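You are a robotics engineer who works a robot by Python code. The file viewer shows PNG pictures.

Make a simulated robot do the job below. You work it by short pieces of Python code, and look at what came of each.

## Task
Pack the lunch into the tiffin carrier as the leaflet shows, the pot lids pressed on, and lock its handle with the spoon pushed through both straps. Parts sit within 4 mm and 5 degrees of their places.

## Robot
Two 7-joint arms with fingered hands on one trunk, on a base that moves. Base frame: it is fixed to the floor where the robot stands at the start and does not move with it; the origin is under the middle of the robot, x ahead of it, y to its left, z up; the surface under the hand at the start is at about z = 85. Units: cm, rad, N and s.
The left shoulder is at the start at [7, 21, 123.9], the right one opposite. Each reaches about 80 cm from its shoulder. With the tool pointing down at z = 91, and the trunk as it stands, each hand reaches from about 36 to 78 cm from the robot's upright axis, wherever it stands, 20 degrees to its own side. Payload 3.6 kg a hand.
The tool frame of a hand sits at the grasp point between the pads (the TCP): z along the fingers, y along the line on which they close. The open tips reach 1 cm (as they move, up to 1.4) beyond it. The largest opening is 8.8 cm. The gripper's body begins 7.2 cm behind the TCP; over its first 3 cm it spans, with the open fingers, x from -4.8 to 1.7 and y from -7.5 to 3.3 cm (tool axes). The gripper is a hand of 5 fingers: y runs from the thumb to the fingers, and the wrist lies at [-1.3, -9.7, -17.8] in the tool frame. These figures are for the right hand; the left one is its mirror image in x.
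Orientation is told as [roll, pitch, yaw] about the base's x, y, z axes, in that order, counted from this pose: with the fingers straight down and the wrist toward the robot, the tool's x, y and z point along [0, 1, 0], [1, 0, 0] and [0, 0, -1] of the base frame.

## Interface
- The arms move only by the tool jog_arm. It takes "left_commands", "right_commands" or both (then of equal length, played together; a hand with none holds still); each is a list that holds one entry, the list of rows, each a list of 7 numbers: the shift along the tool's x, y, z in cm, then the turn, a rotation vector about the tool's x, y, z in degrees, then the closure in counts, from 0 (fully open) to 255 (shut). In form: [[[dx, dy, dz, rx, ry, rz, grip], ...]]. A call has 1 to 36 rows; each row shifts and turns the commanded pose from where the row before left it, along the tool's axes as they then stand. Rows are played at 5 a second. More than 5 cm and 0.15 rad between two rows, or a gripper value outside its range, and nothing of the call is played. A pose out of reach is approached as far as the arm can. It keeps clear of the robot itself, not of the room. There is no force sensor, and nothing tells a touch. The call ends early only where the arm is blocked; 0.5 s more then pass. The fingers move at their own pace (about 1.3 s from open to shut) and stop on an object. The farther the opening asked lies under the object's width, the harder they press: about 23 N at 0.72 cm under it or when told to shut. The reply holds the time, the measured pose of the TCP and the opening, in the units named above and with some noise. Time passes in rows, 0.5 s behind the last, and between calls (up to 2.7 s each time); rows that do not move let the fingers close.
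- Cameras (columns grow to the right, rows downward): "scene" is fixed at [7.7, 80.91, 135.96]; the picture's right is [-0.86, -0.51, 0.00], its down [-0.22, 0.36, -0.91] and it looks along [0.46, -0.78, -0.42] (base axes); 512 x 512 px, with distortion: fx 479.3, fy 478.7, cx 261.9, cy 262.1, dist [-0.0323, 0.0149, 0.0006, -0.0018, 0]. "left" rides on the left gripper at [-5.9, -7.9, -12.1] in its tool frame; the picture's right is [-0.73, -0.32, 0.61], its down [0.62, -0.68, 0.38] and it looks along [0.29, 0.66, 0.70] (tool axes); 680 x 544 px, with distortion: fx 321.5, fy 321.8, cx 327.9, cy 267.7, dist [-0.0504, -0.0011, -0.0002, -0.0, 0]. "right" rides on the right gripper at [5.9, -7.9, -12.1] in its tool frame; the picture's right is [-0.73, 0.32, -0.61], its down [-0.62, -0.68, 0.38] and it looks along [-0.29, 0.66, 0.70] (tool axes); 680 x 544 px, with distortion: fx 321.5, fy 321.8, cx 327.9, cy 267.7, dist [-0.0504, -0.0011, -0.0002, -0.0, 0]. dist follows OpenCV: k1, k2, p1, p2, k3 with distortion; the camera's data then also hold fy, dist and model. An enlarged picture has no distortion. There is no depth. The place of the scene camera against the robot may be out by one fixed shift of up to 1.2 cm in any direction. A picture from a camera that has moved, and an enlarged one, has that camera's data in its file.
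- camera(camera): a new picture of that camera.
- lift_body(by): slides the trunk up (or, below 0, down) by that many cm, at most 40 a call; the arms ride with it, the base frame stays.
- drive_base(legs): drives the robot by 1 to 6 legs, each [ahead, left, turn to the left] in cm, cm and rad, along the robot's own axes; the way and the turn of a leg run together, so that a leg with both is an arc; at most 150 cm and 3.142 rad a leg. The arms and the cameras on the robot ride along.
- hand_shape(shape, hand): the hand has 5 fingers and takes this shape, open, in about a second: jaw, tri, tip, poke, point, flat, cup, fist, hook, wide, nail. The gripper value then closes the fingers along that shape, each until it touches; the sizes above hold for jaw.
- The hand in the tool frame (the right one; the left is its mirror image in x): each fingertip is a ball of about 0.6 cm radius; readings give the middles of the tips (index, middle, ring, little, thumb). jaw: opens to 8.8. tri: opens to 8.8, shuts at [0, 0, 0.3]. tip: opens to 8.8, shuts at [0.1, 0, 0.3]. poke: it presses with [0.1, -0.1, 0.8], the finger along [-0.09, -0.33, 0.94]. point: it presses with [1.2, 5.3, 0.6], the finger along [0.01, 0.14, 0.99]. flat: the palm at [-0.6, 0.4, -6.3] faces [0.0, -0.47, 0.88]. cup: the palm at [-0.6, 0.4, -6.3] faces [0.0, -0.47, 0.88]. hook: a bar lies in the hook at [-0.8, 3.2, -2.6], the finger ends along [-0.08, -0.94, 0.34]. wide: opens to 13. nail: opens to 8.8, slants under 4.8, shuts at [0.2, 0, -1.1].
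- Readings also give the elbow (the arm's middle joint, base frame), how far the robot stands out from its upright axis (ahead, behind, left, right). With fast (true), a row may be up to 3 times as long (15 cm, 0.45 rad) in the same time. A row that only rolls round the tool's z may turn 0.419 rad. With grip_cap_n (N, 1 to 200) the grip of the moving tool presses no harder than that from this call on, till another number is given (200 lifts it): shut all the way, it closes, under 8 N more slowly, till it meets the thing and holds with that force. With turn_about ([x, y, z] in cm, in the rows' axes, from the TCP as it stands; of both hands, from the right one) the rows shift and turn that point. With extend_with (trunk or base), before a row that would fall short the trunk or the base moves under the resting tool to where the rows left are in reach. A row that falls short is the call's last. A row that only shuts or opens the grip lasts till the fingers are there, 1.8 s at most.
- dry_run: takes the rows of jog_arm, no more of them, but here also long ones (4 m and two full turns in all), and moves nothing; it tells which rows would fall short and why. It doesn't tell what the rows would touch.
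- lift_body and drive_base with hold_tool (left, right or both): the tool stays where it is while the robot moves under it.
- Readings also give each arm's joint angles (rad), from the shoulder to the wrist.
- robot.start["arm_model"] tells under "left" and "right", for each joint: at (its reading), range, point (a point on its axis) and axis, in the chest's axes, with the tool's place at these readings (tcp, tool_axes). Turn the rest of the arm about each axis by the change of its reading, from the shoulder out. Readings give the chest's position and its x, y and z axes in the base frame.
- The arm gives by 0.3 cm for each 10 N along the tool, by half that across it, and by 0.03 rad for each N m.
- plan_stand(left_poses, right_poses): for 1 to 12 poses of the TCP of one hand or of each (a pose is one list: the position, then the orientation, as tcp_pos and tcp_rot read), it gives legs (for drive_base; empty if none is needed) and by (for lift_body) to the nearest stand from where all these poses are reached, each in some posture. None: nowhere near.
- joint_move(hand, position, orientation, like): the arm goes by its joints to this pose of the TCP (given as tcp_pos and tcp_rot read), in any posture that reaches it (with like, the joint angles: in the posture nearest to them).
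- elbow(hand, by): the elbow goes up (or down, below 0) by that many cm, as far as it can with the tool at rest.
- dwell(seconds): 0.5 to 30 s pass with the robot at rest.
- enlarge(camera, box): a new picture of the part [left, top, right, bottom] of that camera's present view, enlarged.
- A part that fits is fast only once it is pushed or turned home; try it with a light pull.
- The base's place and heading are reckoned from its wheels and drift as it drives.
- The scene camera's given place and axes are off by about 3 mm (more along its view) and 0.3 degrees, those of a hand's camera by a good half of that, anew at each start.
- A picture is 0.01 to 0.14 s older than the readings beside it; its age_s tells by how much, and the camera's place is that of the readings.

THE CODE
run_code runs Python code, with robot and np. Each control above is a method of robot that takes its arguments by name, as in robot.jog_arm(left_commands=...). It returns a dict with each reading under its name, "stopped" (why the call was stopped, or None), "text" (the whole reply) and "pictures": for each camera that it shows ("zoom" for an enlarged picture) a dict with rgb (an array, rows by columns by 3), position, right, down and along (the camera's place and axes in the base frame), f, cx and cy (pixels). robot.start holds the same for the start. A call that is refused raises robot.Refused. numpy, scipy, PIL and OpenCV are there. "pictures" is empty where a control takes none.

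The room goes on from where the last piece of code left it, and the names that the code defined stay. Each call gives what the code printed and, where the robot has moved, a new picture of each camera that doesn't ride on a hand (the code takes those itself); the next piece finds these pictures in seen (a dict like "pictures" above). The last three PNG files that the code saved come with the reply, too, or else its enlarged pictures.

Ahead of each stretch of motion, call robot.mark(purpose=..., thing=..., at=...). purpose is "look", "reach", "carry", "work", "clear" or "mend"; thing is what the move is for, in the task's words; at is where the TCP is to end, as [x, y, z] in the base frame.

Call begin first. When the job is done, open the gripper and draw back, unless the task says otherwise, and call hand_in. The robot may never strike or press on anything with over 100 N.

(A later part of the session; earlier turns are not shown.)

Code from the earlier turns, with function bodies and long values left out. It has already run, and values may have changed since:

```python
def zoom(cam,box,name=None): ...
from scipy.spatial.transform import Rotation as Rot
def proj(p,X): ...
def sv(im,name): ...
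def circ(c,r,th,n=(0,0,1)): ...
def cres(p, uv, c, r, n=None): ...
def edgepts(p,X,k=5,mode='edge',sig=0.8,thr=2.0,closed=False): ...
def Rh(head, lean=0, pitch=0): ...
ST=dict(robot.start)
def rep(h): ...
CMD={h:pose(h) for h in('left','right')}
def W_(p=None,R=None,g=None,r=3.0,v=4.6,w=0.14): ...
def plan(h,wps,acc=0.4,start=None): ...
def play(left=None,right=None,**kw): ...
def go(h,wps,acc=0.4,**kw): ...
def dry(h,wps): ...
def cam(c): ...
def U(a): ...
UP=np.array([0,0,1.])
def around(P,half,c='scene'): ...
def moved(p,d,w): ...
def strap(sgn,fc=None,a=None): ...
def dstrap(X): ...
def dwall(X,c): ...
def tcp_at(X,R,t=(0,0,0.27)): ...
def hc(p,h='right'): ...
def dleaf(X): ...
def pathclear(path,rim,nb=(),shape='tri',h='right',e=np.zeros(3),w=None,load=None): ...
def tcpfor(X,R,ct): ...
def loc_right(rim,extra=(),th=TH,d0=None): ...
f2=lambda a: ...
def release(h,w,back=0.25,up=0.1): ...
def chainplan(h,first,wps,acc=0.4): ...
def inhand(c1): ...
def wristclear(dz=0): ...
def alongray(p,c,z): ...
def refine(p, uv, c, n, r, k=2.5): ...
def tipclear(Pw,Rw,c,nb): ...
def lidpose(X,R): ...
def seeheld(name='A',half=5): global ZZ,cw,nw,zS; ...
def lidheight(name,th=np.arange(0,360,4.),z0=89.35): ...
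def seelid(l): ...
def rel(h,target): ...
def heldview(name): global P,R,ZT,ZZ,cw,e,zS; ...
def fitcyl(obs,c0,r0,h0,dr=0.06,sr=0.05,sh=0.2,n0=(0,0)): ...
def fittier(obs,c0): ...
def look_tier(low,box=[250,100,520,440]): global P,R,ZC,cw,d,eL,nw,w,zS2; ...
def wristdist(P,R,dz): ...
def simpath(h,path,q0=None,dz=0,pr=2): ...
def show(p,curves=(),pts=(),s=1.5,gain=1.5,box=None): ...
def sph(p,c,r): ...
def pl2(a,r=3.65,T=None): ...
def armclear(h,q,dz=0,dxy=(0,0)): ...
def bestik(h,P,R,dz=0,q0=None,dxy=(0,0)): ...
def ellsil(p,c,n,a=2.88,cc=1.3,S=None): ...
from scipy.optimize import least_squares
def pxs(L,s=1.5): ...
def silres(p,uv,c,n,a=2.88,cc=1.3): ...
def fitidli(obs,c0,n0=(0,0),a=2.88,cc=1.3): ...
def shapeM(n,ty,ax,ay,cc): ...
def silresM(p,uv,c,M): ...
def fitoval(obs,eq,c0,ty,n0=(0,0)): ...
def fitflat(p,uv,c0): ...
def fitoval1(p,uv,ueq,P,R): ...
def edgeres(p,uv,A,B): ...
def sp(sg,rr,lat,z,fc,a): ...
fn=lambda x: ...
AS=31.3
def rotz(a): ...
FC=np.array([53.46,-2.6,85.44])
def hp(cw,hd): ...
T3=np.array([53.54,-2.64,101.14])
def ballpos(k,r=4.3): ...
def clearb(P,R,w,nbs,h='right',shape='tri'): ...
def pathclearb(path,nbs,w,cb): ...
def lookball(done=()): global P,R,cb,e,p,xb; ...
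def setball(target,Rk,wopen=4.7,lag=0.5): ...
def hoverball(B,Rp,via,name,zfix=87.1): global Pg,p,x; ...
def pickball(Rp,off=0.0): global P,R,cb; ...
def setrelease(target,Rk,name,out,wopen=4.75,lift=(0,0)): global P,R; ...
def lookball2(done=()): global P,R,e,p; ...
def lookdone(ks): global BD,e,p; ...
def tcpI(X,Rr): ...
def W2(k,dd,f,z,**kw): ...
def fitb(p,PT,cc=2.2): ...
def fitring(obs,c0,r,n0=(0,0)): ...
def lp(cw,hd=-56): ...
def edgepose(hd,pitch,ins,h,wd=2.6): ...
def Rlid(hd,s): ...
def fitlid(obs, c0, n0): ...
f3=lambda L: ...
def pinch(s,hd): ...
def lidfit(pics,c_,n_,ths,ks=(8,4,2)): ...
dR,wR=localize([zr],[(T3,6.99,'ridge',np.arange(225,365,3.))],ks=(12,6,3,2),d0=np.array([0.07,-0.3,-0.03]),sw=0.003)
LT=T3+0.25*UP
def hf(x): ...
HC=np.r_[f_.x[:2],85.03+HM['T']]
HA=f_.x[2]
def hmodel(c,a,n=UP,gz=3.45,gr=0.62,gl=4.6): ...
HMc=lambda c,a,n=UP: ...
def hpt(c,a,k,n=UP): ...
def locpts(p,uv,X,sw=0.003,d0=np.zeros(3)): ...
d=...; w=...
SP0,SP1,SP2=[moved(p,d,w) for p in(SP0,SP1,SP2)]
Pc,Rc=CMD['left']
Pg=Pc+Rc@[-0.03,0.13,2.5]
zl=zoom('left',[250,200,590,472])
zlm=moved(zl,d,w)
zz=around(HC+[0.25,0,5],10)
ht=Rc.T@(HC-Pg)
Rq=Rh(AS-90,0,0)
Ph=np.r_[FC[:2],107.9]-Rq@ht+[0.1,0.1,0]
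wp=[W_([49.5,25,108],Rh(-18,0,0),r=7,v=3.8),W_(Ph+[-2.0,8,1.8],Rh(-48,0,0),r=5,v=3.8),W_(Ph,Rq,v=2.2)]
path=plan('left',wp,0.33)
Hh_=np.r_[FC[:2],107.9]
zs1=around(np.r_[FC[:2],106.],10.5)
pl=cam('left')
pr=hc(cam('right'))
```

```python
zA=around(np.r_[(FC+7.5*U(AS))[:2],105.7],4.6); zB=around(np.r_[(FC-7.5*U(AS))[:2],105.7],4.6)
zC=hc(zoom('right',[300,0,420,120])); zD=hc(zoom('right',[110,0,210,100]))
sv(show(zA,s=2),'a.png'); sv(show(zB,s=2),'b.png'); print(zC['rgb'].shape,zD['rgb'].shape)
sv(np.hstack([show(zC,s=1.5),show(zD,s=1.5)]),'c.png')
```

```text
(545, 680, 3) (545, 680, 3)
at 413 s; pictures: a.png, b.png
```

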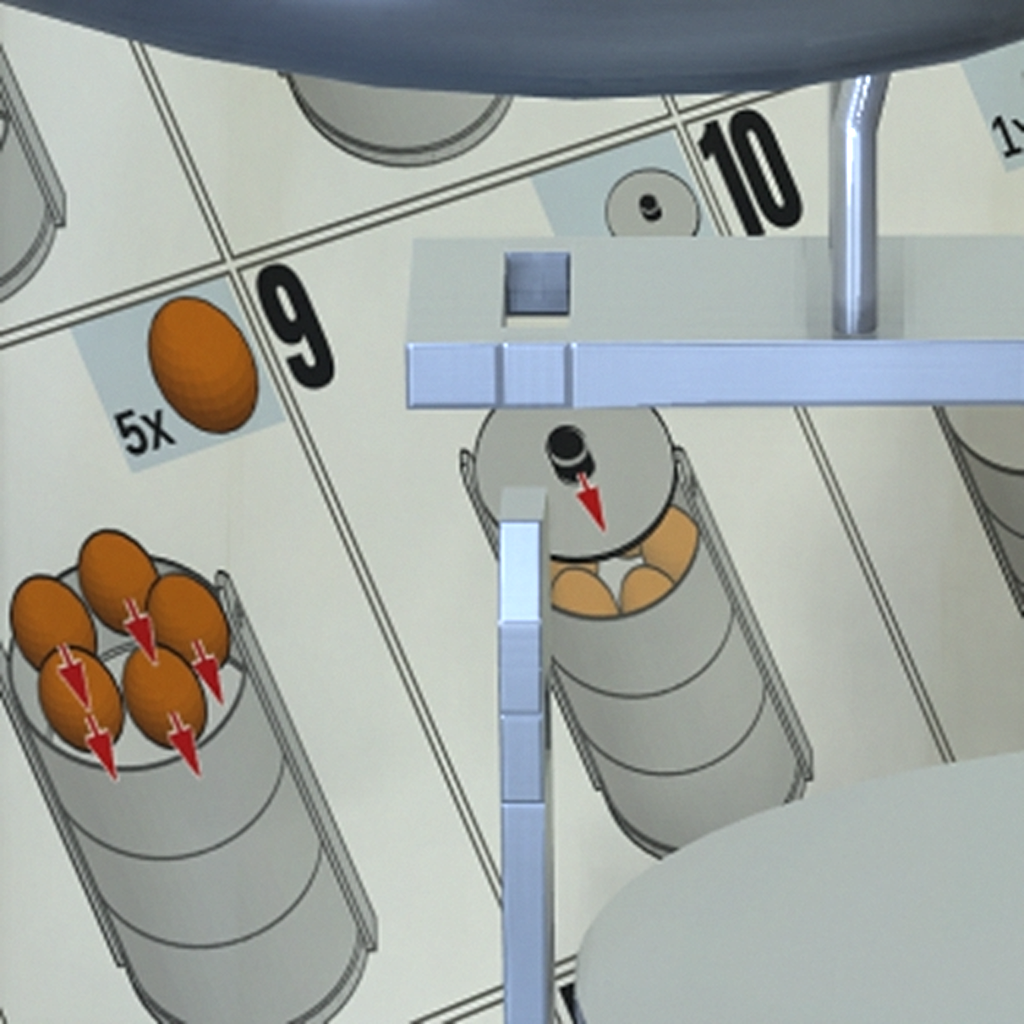

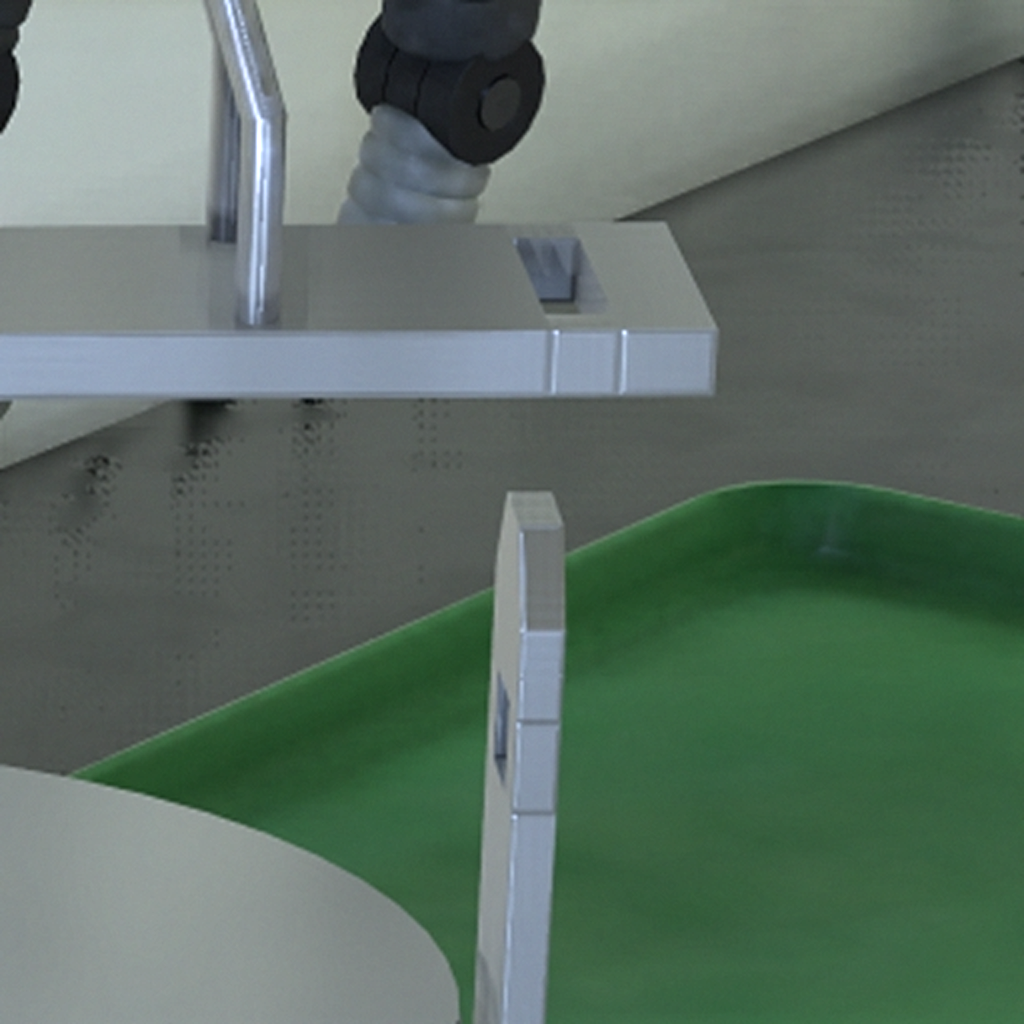

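```python
sv(show(zC,s=1.5),'a.png'); sv(show(zD,s=1.5),'b.png')
zr=hc(zoom('right',[110,0,410,240])); zl=zoom('left',[250,200,590,472]); sv(show(zl,gain=1.5),'c.png')
```

```text
at 413 s; pictures: a.png, b.png, c.png
```

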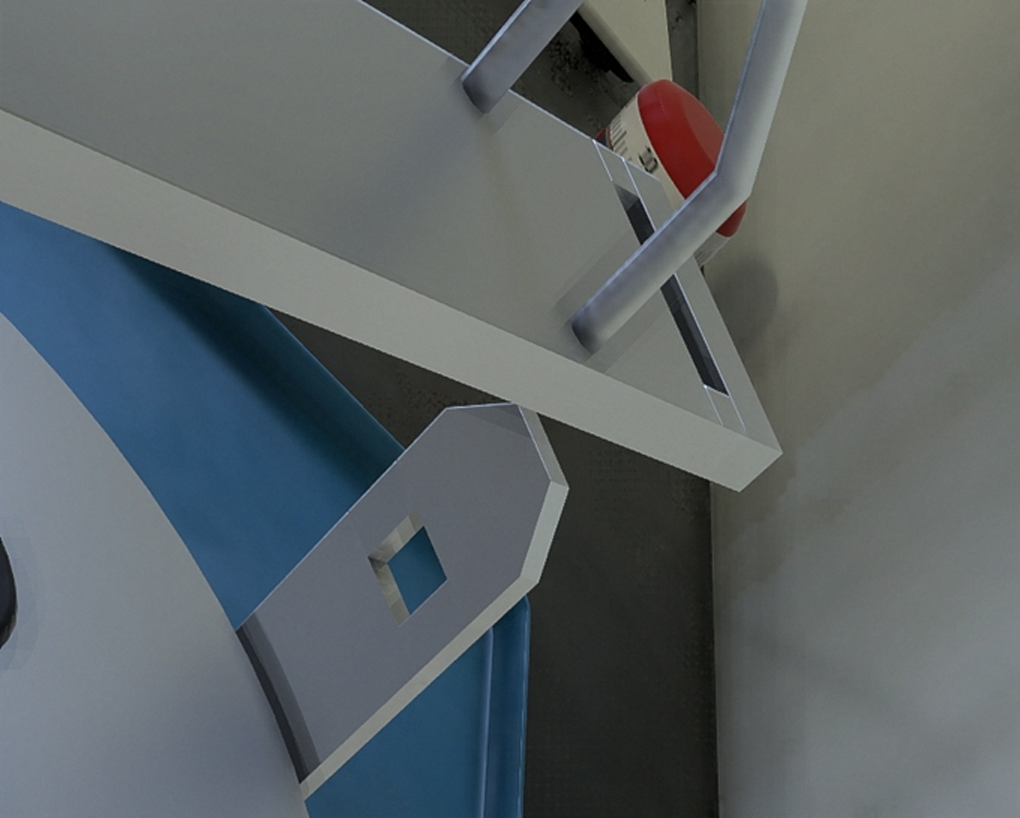

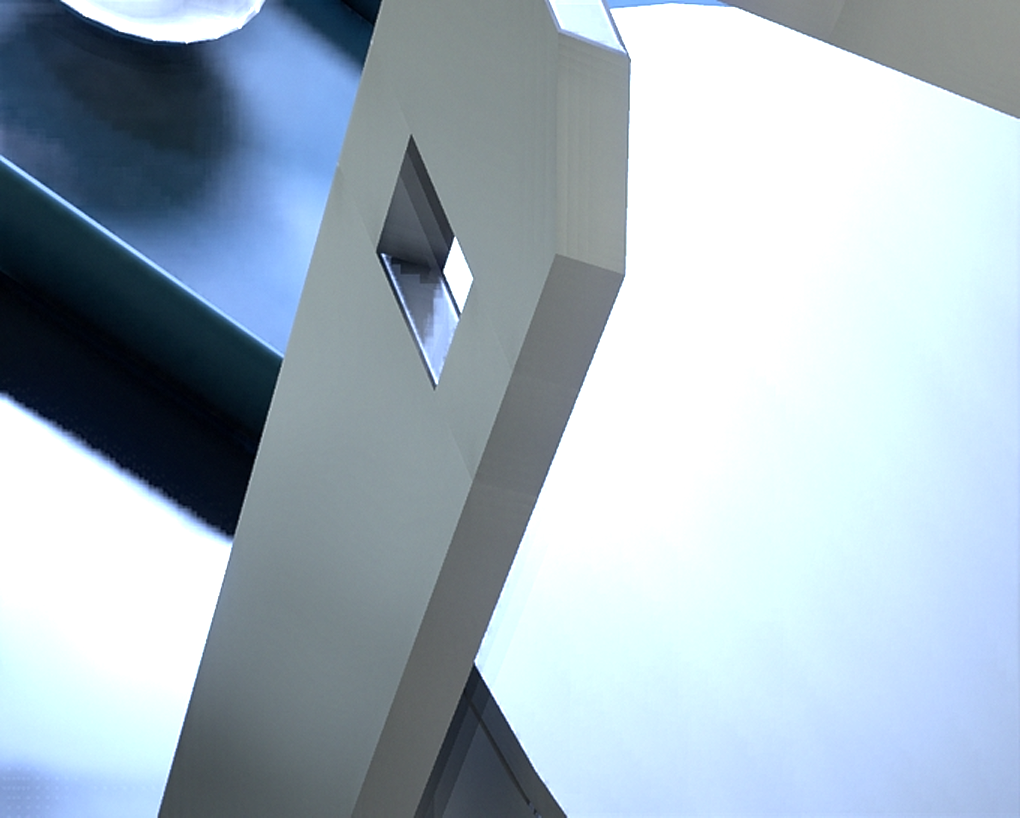

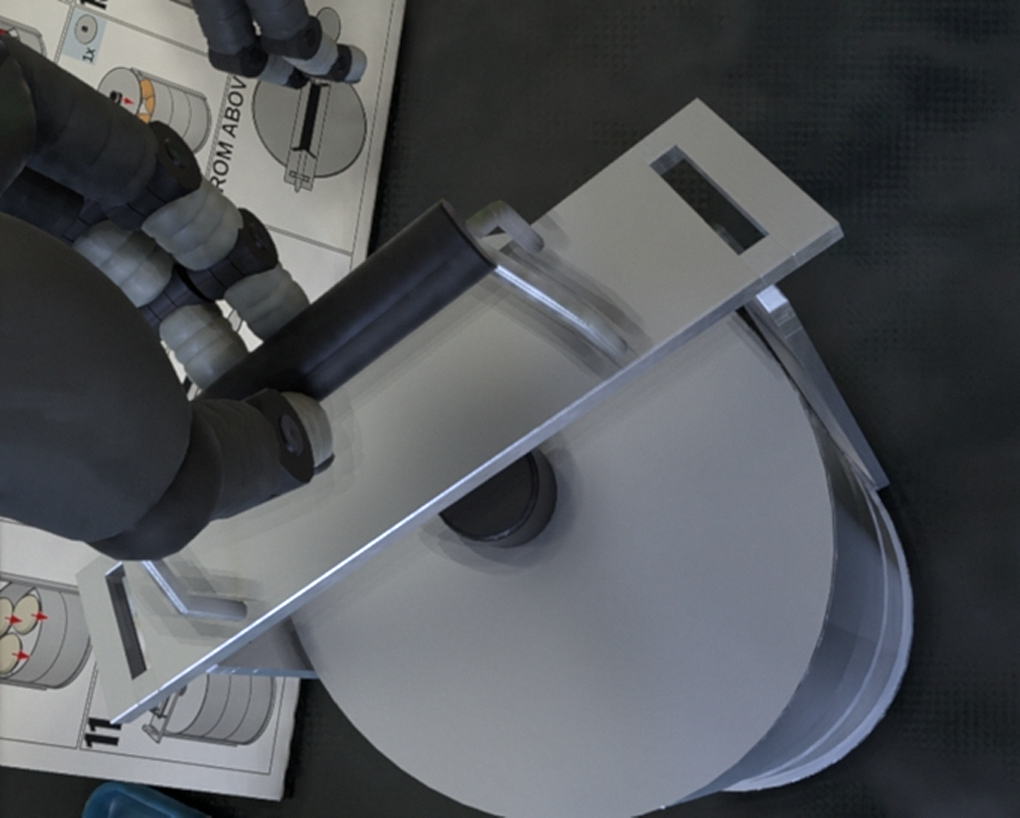

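```python
SO=[ # cam group, picture, scale, pixel, (side, radial key, v key, v sign, z key)
('s',zA,2,(502,488),(1,'ro','tw',-1,'zt')),('s',zA,2,(547,488),(1,'ri','tw',-1,'zt')),('s',zA,2,(500,520),(1,'ro','tw',1,'zt')),('s',zA,2,(544,520),(1,'ri','tw',1,'zt')),
('s',zA,2,(499,622),(1,'ro','hw',1,'zs')),('s',zA,2,(543,622),(1,'ri','hw',1,'zs')),('s',zA,2,(500,713),(1,'ro','hw',1,'z1')),('s',zA,2,(544,713),(1,'ri','hw',1,'z1')),('s',zA,2,(501,801),(1,'ro','hw',1,'z0')),('s',zA,2,(545,801),(1,'ri','hw',1,'z0')),
('s',zB,2,(508,491),(-1,'ri','tw',-1,'zt')),('s',zB,2,(552,491),(-1,'ro','tw',-1,'zt')),('s',zB,2,(519,528),(-1,'ri','tw',1,'zt')),('s',zB,2,(563,527),(-1,'ro','tw',1,'zt')),
('s',zB,2,(523,630),(-1,'ri','hw',1,'zs')),('s',zB,2,(566,630),(-1,'ro','hw',1,'zs')),('s',zB,2,(517,722),(-1,'ri','hw',1,'z1')),('s',zB,2,(560,721),(-1,'ro','hw',1,'z1')),('s',zB,2,(512,813),(-1,'ri','hw',1,'z0')),('s',zB,2,(555,812),(-1,'ro','hw',1,'z0')),
('r',zC,1.5,(514,403),(1,'ri','tw',1,'zt')),('r',zC,1.5,(552,482),(1,'ri','tw',-1,'zt')),('r',zC,1.5,(569,488),(1,'ro','tw',-1,'zt')),('r',zC,1.5,(521,578),(1,'ri','hw',-1,'zs')),('r',zC,1.5,(539,582),(1,'ro','hw',-1,'zs')),('r',zC,1.5,(445,408),(1,'ri','hw',1,'zs')),
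('r',zC,1.5,(411,513),(1,'ri','hh',1,'z1')),('r',zC,1.5,(447,579),(1,'ri','hh',-1,'z1')),('r',zC,1.5,(399,625),(1,'ri','hh',-1,'z0')),('r',zC,1.5,(368,558),(1,'ri','hh',1,'z0')),
('r',zD,1.5,(560,30),(-1,'ro','tw',-1,'zt')),('r',zD,1.5,(628,55),(-1,'ri','tw',-1,'zt')),('r',zD,1.5,(556,254),(-1,'ro','hw',-1,'zs')),('r',zD,1.5,(625,274),(-1,'ri','hw',-1,'zs')),
('r',zD,1.5,(411,134),(-1,'ro','hh',1,'z1')),('r',zD,1.5,(473,279),(-1,'ro','hh',-1,'z1')),('r',zD,1.5,(436,389),(-1,'ro','hh',-1,'z0')),('r',zD,1.5,(377,251),(-1,'ro','hh',1,'z0')),('r',zD,1.5,(338,165),(-1,'ro','hw',1,'z0')),('r',zD,1.5,(473,480),(-1,'ro','hw',-1,'z0')),
('l',zl,1.5,(768,310),(-1,'ri','hw',1,'zs')),('l',zl,1.5,(787,298),(-1,'ro','hw',1,'zs'))]
HO=[('s',zA,2,(414,239),('L',1,'W',-1)),('s',zA,2,(407,344),('L',1,'W',1)),('s',zA,2,(408,408),('L',1,'W',1,1)),('s',zA,2,(504,252),('So',1,'Sw',-1)),('s',zA,2,(571,252),('Si',1,'Sw',-1)),('s',zA,2,(501,344),('So',1,'W',1)),('s',zA,2,(570,343),('Si',1,'W',1)),
('s',zB,2,(667,222),('L',-1,'W',-1)),('s',zB,2,(717,328),('L',-1,'W',1)),('s',zB,2,(714,395),('L',-1,'W',1,1)),('s',zB,2,(514,238),('Si',-1,'Sw',-1)),('s',zB,2,(579,237),('So',-1,'Sw',-1)),('s',zB,2,(607,313),('So',-1,'Sw',1)),('s',zB,2,(554,330),('Si',-1,'W',1)),('s',zB,2,(622,329),('So',-1,'W',1)),
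('r',zC,1.5,(782,453),('L',1,'W',-1)),('r',zC,1.5,(741,491),('L',1,'W',-1,1)),('r',zC,1.5,(705,385),('Si',1,'Sw',-1)),('r',zC,1.5,(729,395),('So',1,'Sw',-1)),('r',zC,1.5,(613,183),('Si',1,'Sw',1)),('r',zC,1.5,(638,196),('So',1,'Sw',1)),('r',zC,1.5,(594,139),('Si',1,'W',1)),('r',zC,1.5,(624,157),('So',1,'W',1)),
('l',zl,1.5,(697,98),('L',-1,'W',-1)),('l',zl,1.5,(838,222),('L',-1,'W',1)),('l',zl,1.5,(844,237),('L',-1,'W',1,1)),('l',zl,1.5,(677,145),('So',-1,'Sw',-1)),('l',zl,1.5,(650,165),('Si',-1,'Sw',-1)),('l',zl,1.5,(768,234),('So',-1,'Sw',1)),('l',zl,1.5,(740,255),('Si',-1,'Sw',1)),('l',zl,1.5,(108,722),('L',1,'W',1)),('l',zl,1.5,(76,575),('L',1,'W',-1)),('l',zl,1.5,(103,574),('So',1,'Sw',-1)),('l',zl,1.5,(133,680),('So',1,'Sw',1)),('l',zl,1.5,(147,669),('Si',1,'Sw',1))]
sk=['ri','ro','hw','tw','zt','zs','z1','z0','hh']
def spt(fc,a,k,S): return np.r_[(np.r_[fc[:2],0]+U(a)*k[0]*S[k[1]]+U(a+90)*S[k[2]]*k[3])[:2],S[k[4]]]
eS=edgepts(zs1,circ(LT,7.06,np.r_[np.arange(-130,10,4.)]),4); eRr=edgepts(moved(zr,dR,wR),circ(LT,7.06,np.r_[np.arange(-60,10,3.),np.arange(50,140,3.)]),6); eLl=edgepts(moved(zl,np.array([0,-.1,-.2]),np.zeros(3)),circ(LT,7.06,np.arange(70,200,3.)),14); print(len(eS),len(eRr),len(eLl))
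def BF(x,full=False):
    S=dict(zip(sk,x[3:12])); hcen=x[12:15]; ha=x[15]; hn=np.r_[x[16:18],1]; hn/=np.linalg.norm(hn); C={'s':(np.zeros(3),np.zeros(3)),'r':(x[18:21],x[21:24]),'l':(x[24:27],x[27:30])}; lc=x[30:33]; o=[]; mv={}
    def M(g,p):
        if id(p) not in mv: mv[id(p)]=moved(p,*C[g])
        return mv[id(p)]
    for g,p,s,uv,k in SO: o+=list((proj(M(g,p),spt(x[:2],x[2],k,S))-pxs([uv],s)[0])/(1.0 if g!='l' else 1.5))
    for g,p,s,uv,k in HO: o+=list((proj(M(g,p),hpt(hcen,ha,k,hn))-pxs([uv],s)[0])/1.0)
    o+=list(cres(zs1,eS,lc,7.06)/1.0)+list(cres(M('r',zr),eRr,lc,7.06)/1.5)+list(cres(M('l',zl),eLl,lc,7.06)/1.5)
    return np.r_[o,(x[18:21]-dR)/0.3,x[21:24]/0.004,x[24:27]/0.4,x[27:30]/0.006,(lc-LT)/[0.15,0.15,0.05]]
x0=np.r_[FC[:2],AS,7.3,7.7,1.1,0.5,105.9,105,104.2,103.4,0.45,Hh_,AS,0,0,dR,wR,0,-.1,-.2,0,0,0,LT]
f_=least_squares(BF,x0,loss='soft_l1'); x=f_.x; SM=dict(zip(sk,x[3:12]))
print('frame',x[:3],{k:round(float(v),3) for k,v in SM.items()}); print('handle',x[12:16],np.degrees(x[16:18])); print('R',x[18:21],np.degrees(x[21:24]),'L',x[24:27],np.degrees(x[27:30]),'lid',x[30:33],'rms',np.sqrt(np.mean(f_.fun**2)),np.median(abs(f_.fun)))
print(np.round(f_.fun[:2*len(SO)].reshape(-1,2),1).tolist()); print(np.round(f_.fun[2*len(SO):2*len(SO)+2*len(HO)].reshape(-1,2),1).tolist())
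```

```text
31 43 27
frame [53.47 -2.64 30.97] {'ri': 7.322, 'ro': 7.715, 'hw': 1.104, 'tw': 0.494, 'zt': 105.931, 'zs': 105.13, 'z1': 104.267, 'z0': 103.425, 'hh': 0.478}
handle [ 53.33  -2.71 108.02  32.02] [0.06 0.27]
R [-0.04 -0.2  -0.24] [ 0.13 -0.06 -0.15] L [-0.16  0.06 -0.09] [-0.21  0.03 -0.07] lid [ 53.53  -2.68 101.4 ] rms 1.1457593126775538 0.3218650501303273
[[1.1, -0.2], [-0.1, -0.2], [0.2, -0.4], [-0.3, -0.4], [0.2, 0.9], [-0.3, 0.9], [0.4, 0.7], [-0.2, 0.7], [0.5, 0.6], [-0.1, 0.6], [-0.0, 0.1], [-0.3, 0.1], [0.1, -2.3], [-0.1, -1.7], [-0.7, -0.0], [-0.3, 0.0], [-0.0, 0.1], [0.3, 0.6], [0.2, -0.7], [0.5, -0.2], [1.9, 0.7], [-1.0, -0.6], [-0.2, -0.0], [-0.5, -0.7], [-0.5, 0.3], [1.2, 0.4], [3.6, -2.9], [0.2, 0.5], [-0.0, 1.3], [0.5, -0.5], [-1.2, 0.4], [1.0, 1.8], [0.2, -1.0], [-0.2, -0.2], [0.5, 0.2], [-0.3, -0.5], [-0.7, 0.4], [-0.2, 0.2], [0.4, -2.7], [0.1, 0.2], [-0.1, 0.2], [-0.3, 0.3]]
[[-0.1, -0.4], [-1.2, -0.3], [-1.0, -2.1], [1.7, 0.3], [0.7, 0.1], [0.6, -0.6], [-0.5, -0.3], [-0.1, 0.0], [0.6, 0.3], [0.4, -2.5], [-0.9, 0.2], [-0.5, 0.5], [2.5, 0.0], [-1.1, -0.2], [-1.3, 0.1], [0.3, 0.3], [0.9, -1.0], [-1.7, -0.7], [-0.5, 0.8], [-1.0, -0.7], [0.7, 1.5], [-1.0, 0.5], [-2.4, -0.1], [0.8, -0.3], [0.8, 0.6], [-0.2, -1.3], [-0.7, -0.3], [-0.8, 0.0], [0.9, 0.3], [-1.0, 0.7], [0.6, 0.8], [-1.5, -0.6], [0.5, 0.8], [-1.5, -0.1], [2.0, -1.7]]
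at 413 s; pictures: none, as the robot has not moved
```

```python
FC=np.r_[x[:2],85.44]; AS=float(x[2]); hcur=x[12:15].copy(); hang=x[15]; dR,wR=x[18:21].copy(),x[21:24].copy(); dL,wL=x[24:27].copy(),x[27:30].copy(); LT=x[30:33].copy()
Pc,Rc=CMD['left']; Rz=Rot.from_euler('z',AS-hang,degrees=True).as_matrix()
ht=Rc.T@(hcur-Pc); Rn=Rz@Rc; Pn=np.r_[FC[:2],106.85]-Rn@ht; print(Pn-Pc)
go('left',[W_(Pn,Rn,v=0.5)],acc=0.2)
def smodel(fc=None,a=None,sides=(1,-1)):
    fc=FC if fc is None else fc; a=AS if a is None else a; o=[]
    for s in sides:
        for r in('ri','ro'):
            for vk,zk in(('tw','zt'),('hw','zs'),('hw','z1'),('hw','z0'),('hh','z1'),('hh','z0')):
                for sg in(1,-1): o.append(spt(fc,a,(s,r,vk,sg,zk),SM))
    return np.array(o)
def ends(hc_):
    zA=around(np.r_[(FC+7.5*U(AS))[:2],105.2],4.6); zB=around(np.r_[(FC-7.5*U(AS))[:2],105.2],4.6)
    cv=HMc(hc_,AS)[:2]+[smodel()]; bx=[180,120,350,340]
    sv(np.hstack([show(zA,cv,s=3.4,box=bx),show(zB,cv,s=3.4,box=bx)]),'a.png'); return zA,zB
zA,zB=ends(np.r_[FC[:2],106.85])
zl=zoom('left',[440,210,590,330]); sv(show(moved(zl,dL,wL),HMc(np.r_[FC[:2],106.85],AS)[:2]+[smodel(sides=(-1,))]),'b.png')
zC=hc(zoom('right',[300,0,420,120])); sv(show(moved(zC,dR,wR),HMc(np.r_[FC[:2],106.85],AS)[:2]+[smodel(sides=(1,))]),'c.png')
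```

```text
[ 0.14  0.07 -1.17]
left 3 rows; meas [ 53.53  -2.73 111.56] err [ 0.05 -0.02  0.13] rot err [ 0.04  0.16 -0.18] w 0.89 t 414.0
at 414 s; pictures: scene, a.png, b.png, c.png
```

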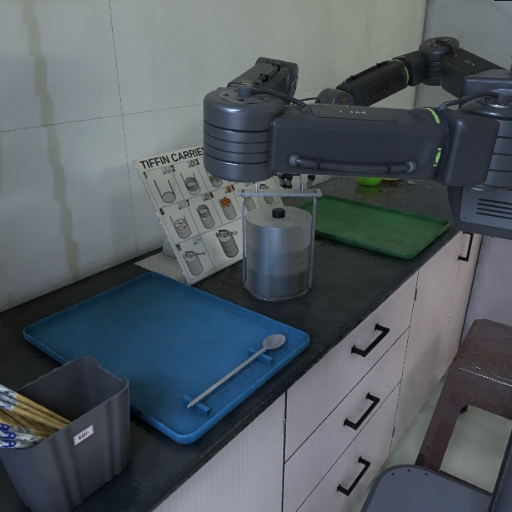

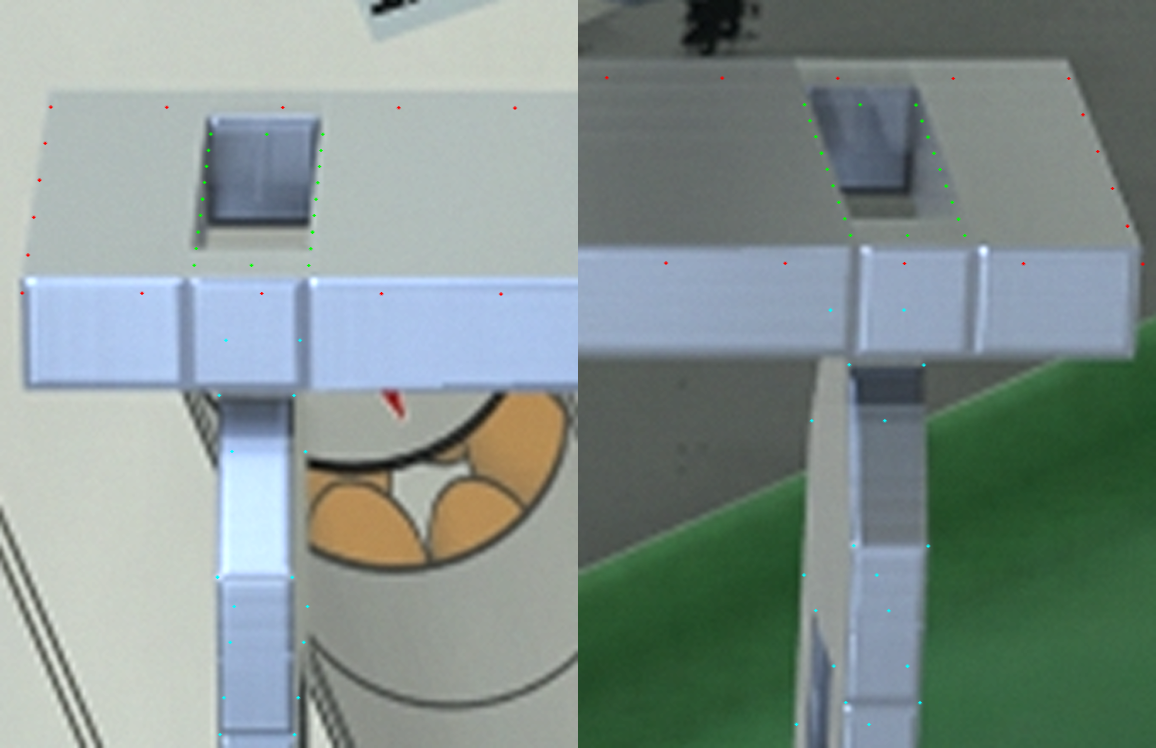

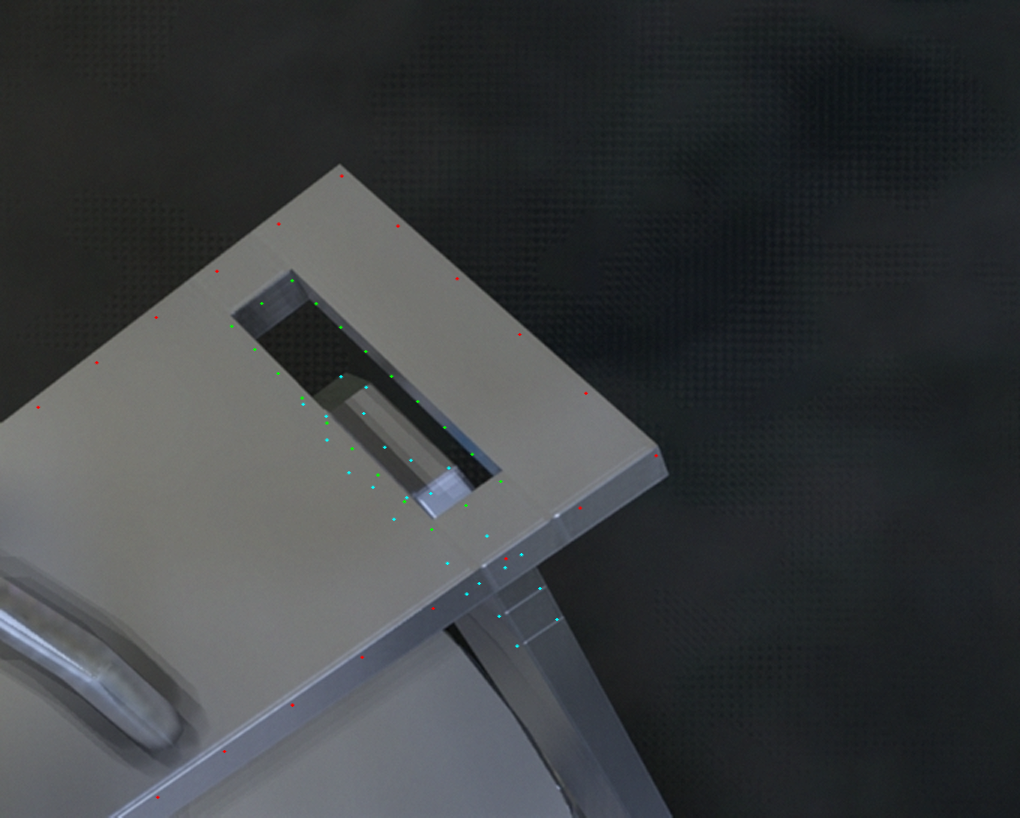

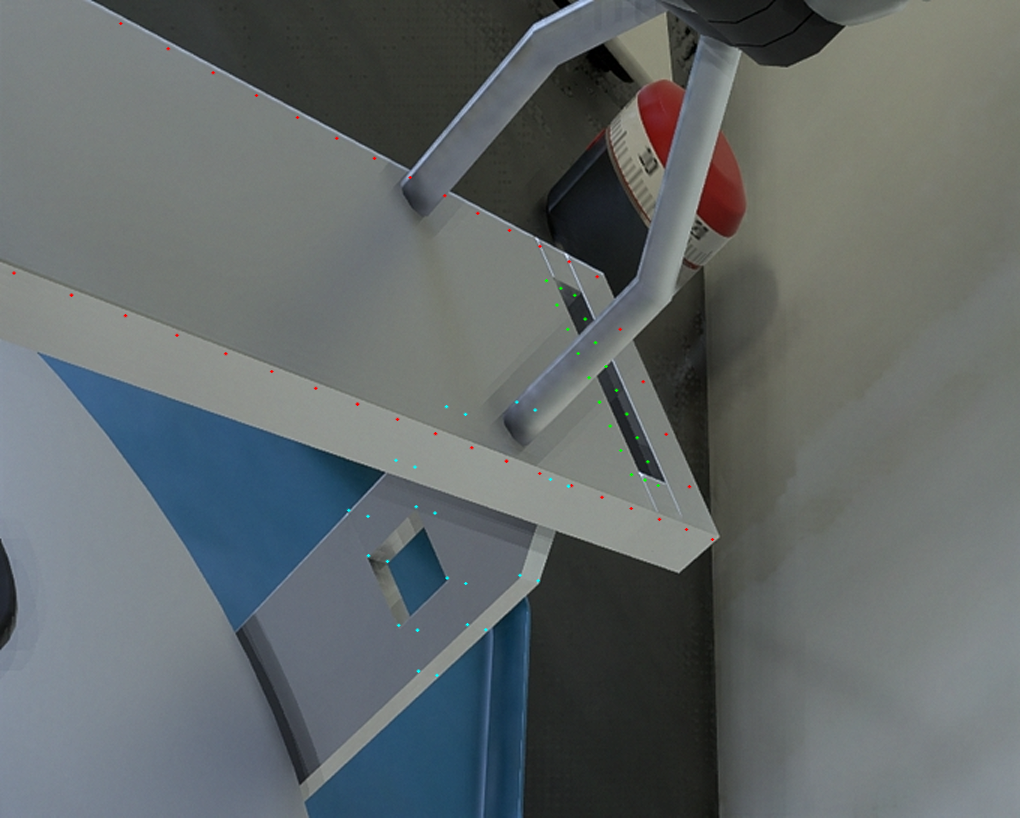

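```python
Pc,Rc=CMD['left']
go('left',[W_(Pc-1.8*UP,Rc,v=0.45)],acc=0.2); print(ST['left_fingertips'])
hc_=np.r_[FC[:2],105.1]
zs1=around(np.r_[FC[:2],105.],10.5); sv(show(zs1,HMc(hc_,AS)[:2]+[smodel()],s=2),'a.png')
zr=hc(zoom('right',[110,0,410,240])); sv(show(moved(zr,dR,wR),HMc(hc_,AS)[:2]+[smodel()]),'b.png')
zl=zoom('left',[440,210,590,330]); sv(show(zl),'c.png')
```

```text
left 5 rows; meas [ 53.6   -2.69 109.6 ] err [ 0.12  0.02 -0.03] rot err [-0.02  0.26 -0.18] w 0.89 t 415.4
[[-0.68, 0.95, 0.27], [0.81, 0.95, 0.35], [2.1, -0.49, -5.41], [2.97, -0.64, -5.8], [0.0, -1.08, 0.21]]
at 415 s; pictures: scene, a.png, b.png, c.png
```

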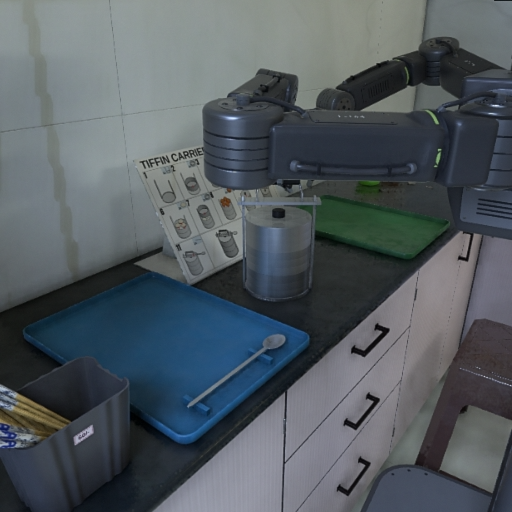

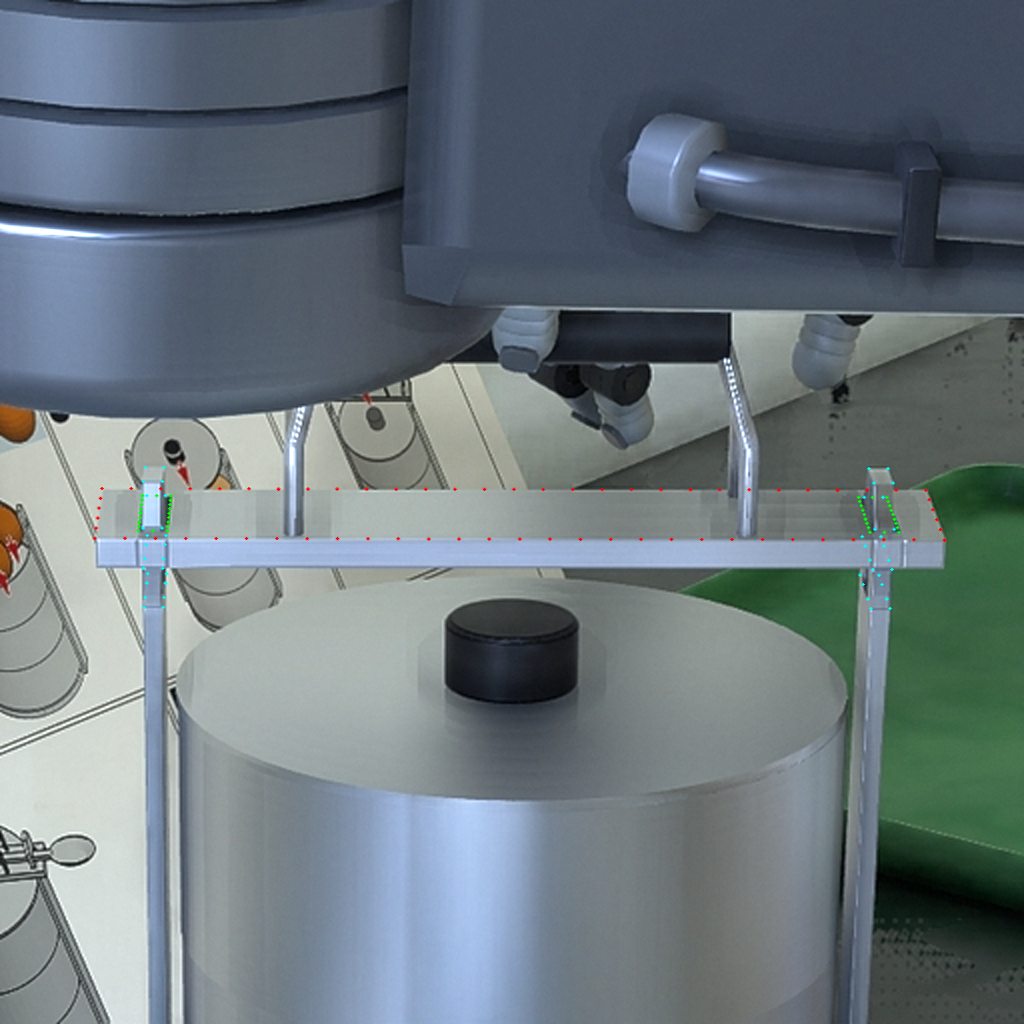

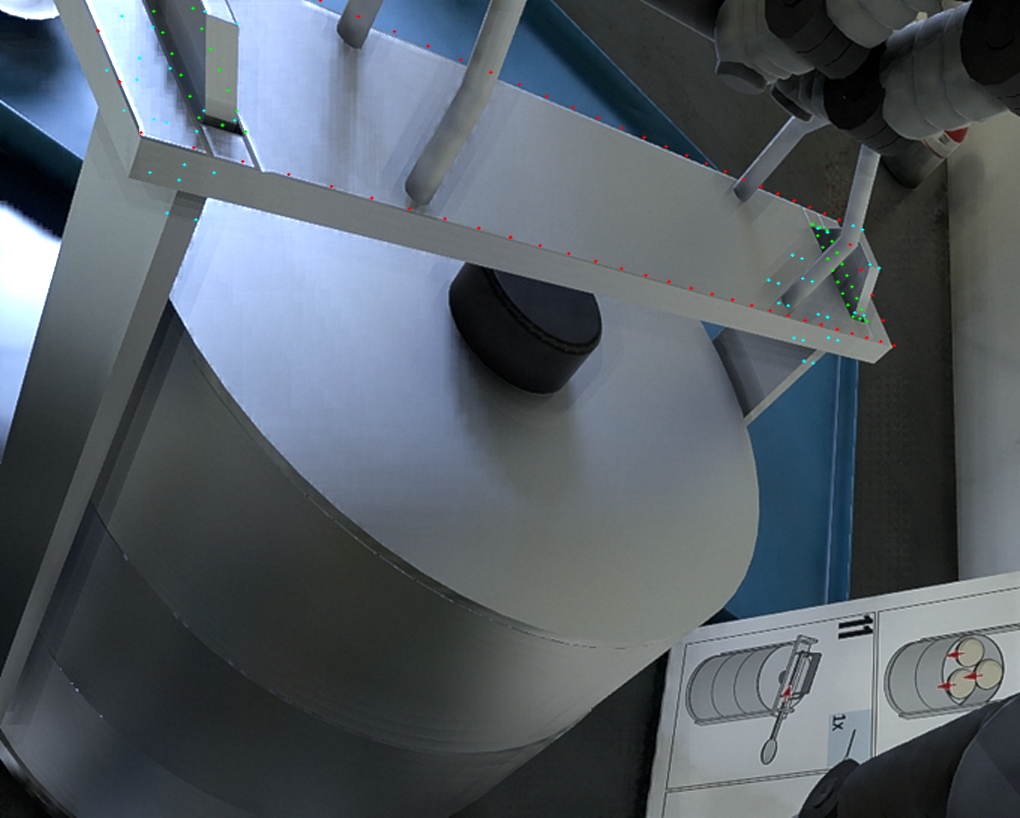

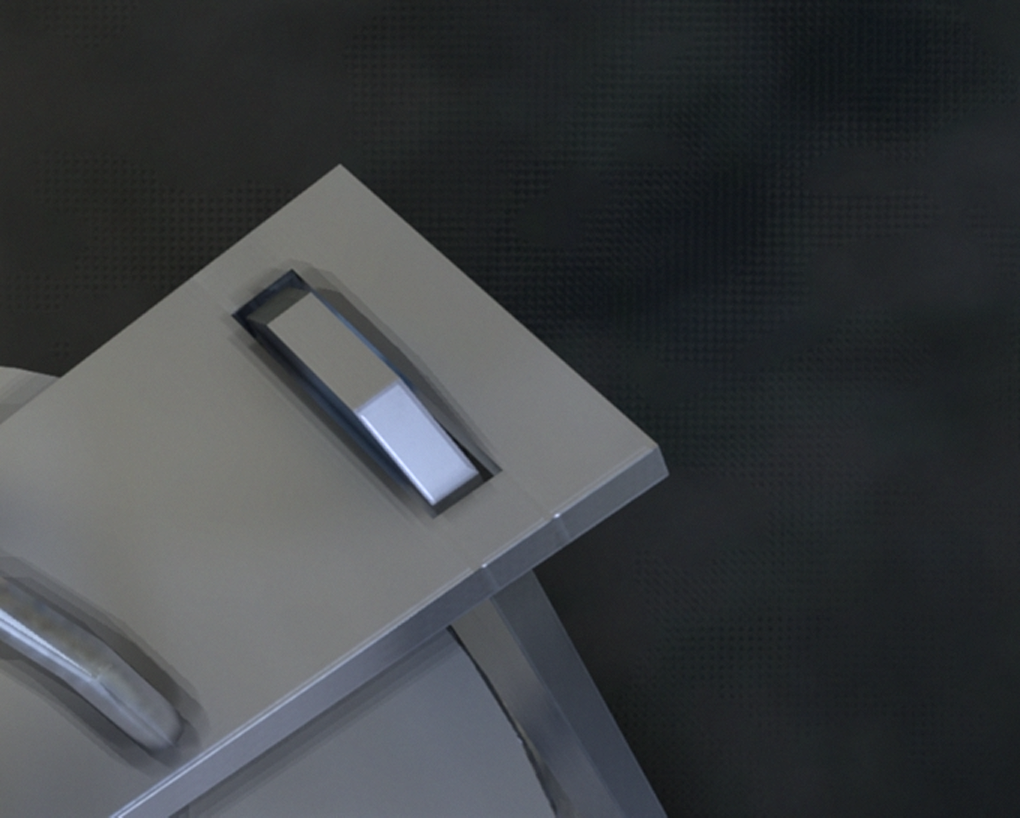

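```python
Pc,Rc=CMD['left']
go('left',[W_(Pc-1.85*UP,Rc,v=0.55)],acc=0.2); print(ST['left_fingertips'])
hc_=np.r_[FC[:2],103.36]
zs1=around(np.r_[FC[:2],104.],10.5); sv(show(zs1,HMc(hc_,AS)[:2]+[smodel()],s=2),'a.png')
zr=hc(zoom('right',[110,0,410,240])); sv(show(moved(zr,dR,wR),HMc(hc_,AS)[:2]+[smodel()]),'b.png')
zsp=around(np.array([42.5,28,86.3]),14); sv(show(zsp,s=2),'c.png')
```

```text
left 4 rows; meas [ 53.41  -2.79 107.9 ] err [-0.07 -0.08  0.12] rot err [-0.03  0.05 -0.  ] w 0.94 t 416.6
[[-0.68, 0.95, 0.27], [0.81, 0.95, 0.35], [2.1, -0.49, -5.41], [2.97, -0.64, -5.8], [0.0, -1.08, 0.21]]
at 417 s; pictures: scene, a.png, b.png, c.png
```

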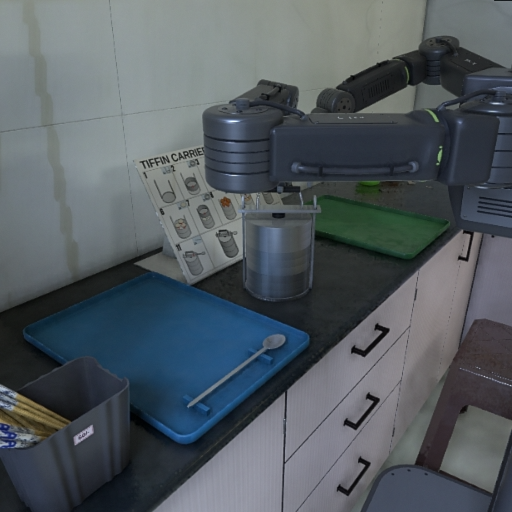

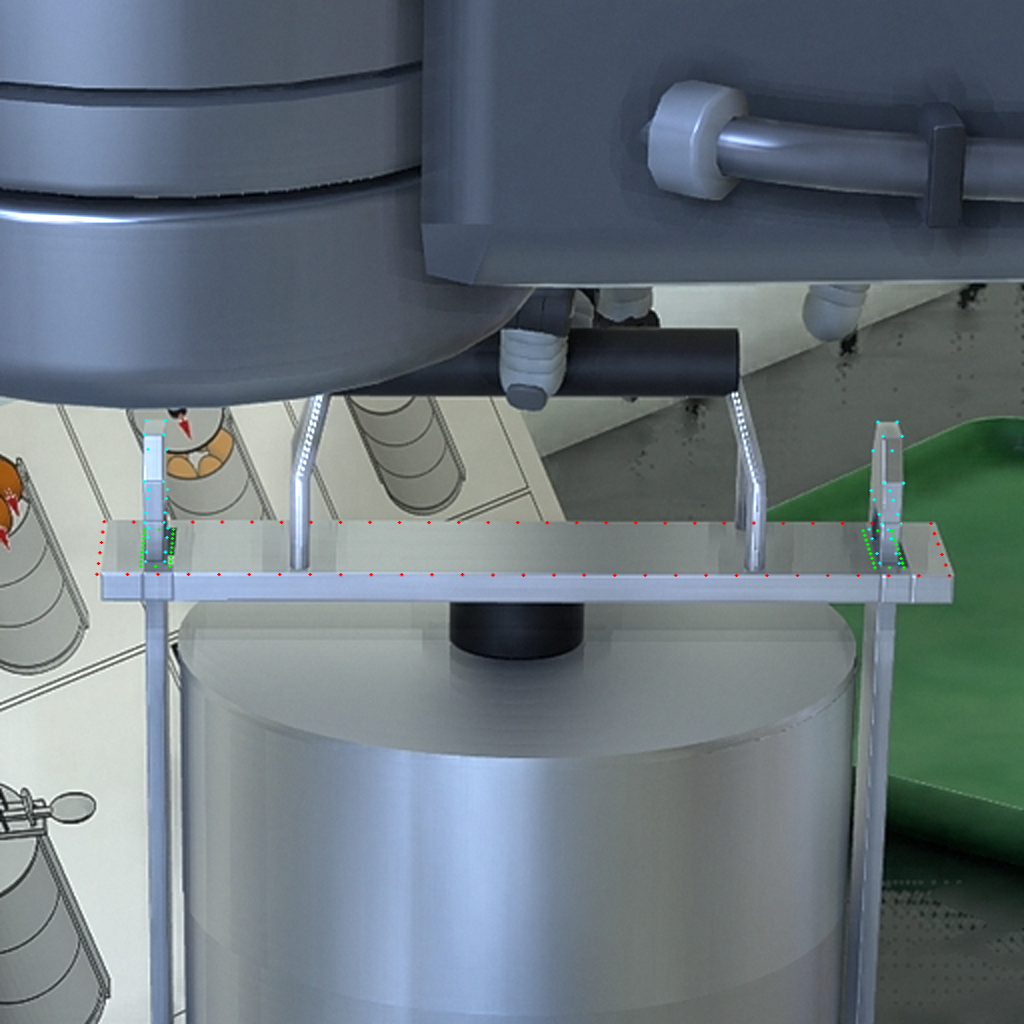

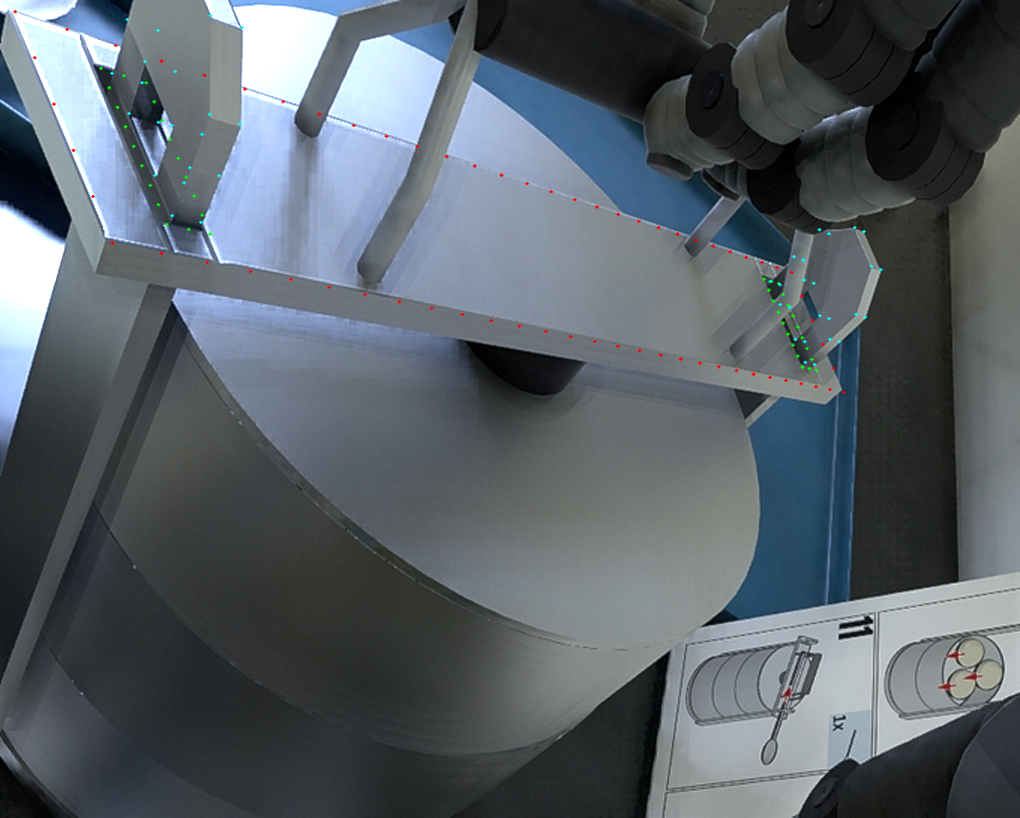

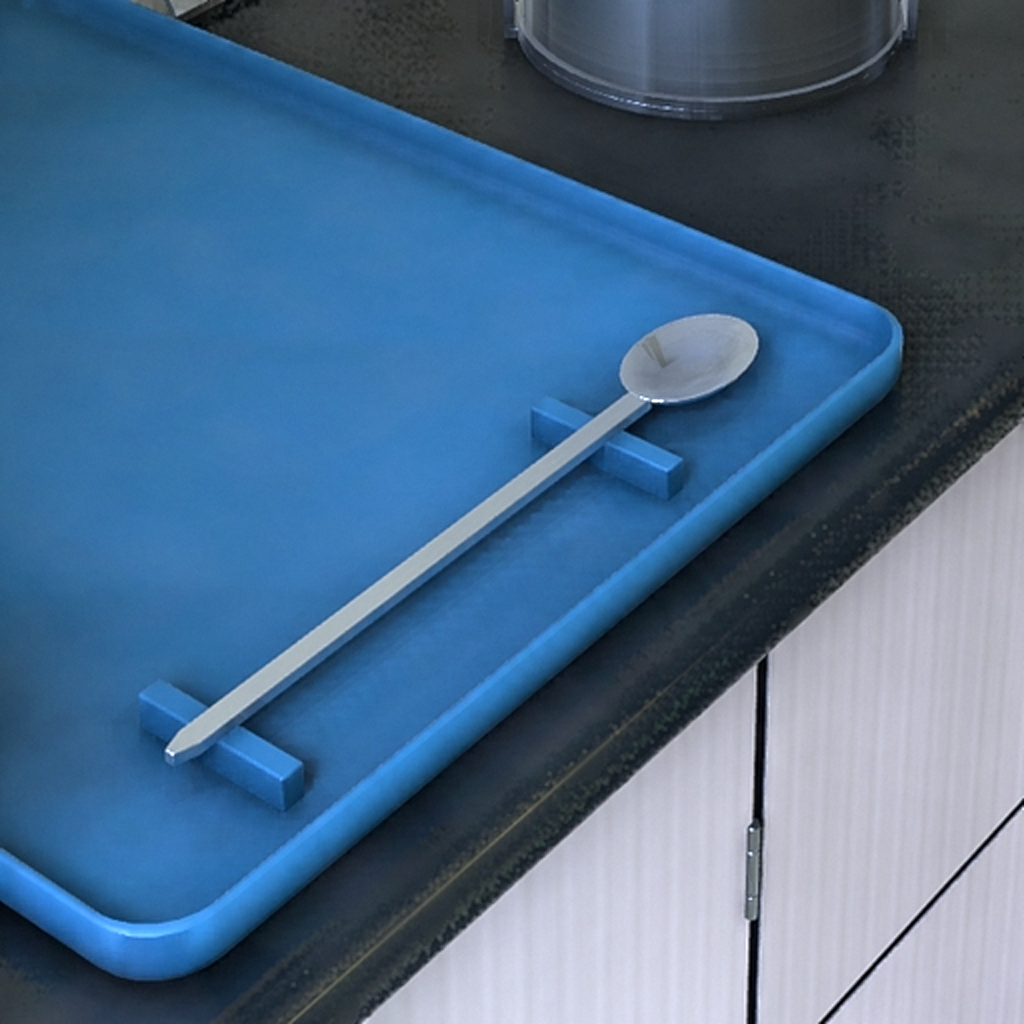

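```python
zt=around(np.array([44.2,39,86.3]),3.2); zb=around(np.array([41.9,20.5,86.5]),4.2)
sv(show(zt,s=2),'a.png'); sv(show(zb,s=2),'b.png'); sv(show(SP2,gain=1.0),'c.png')
```

```text
at 417 s; pictures: a.png, b.png, c.png
```

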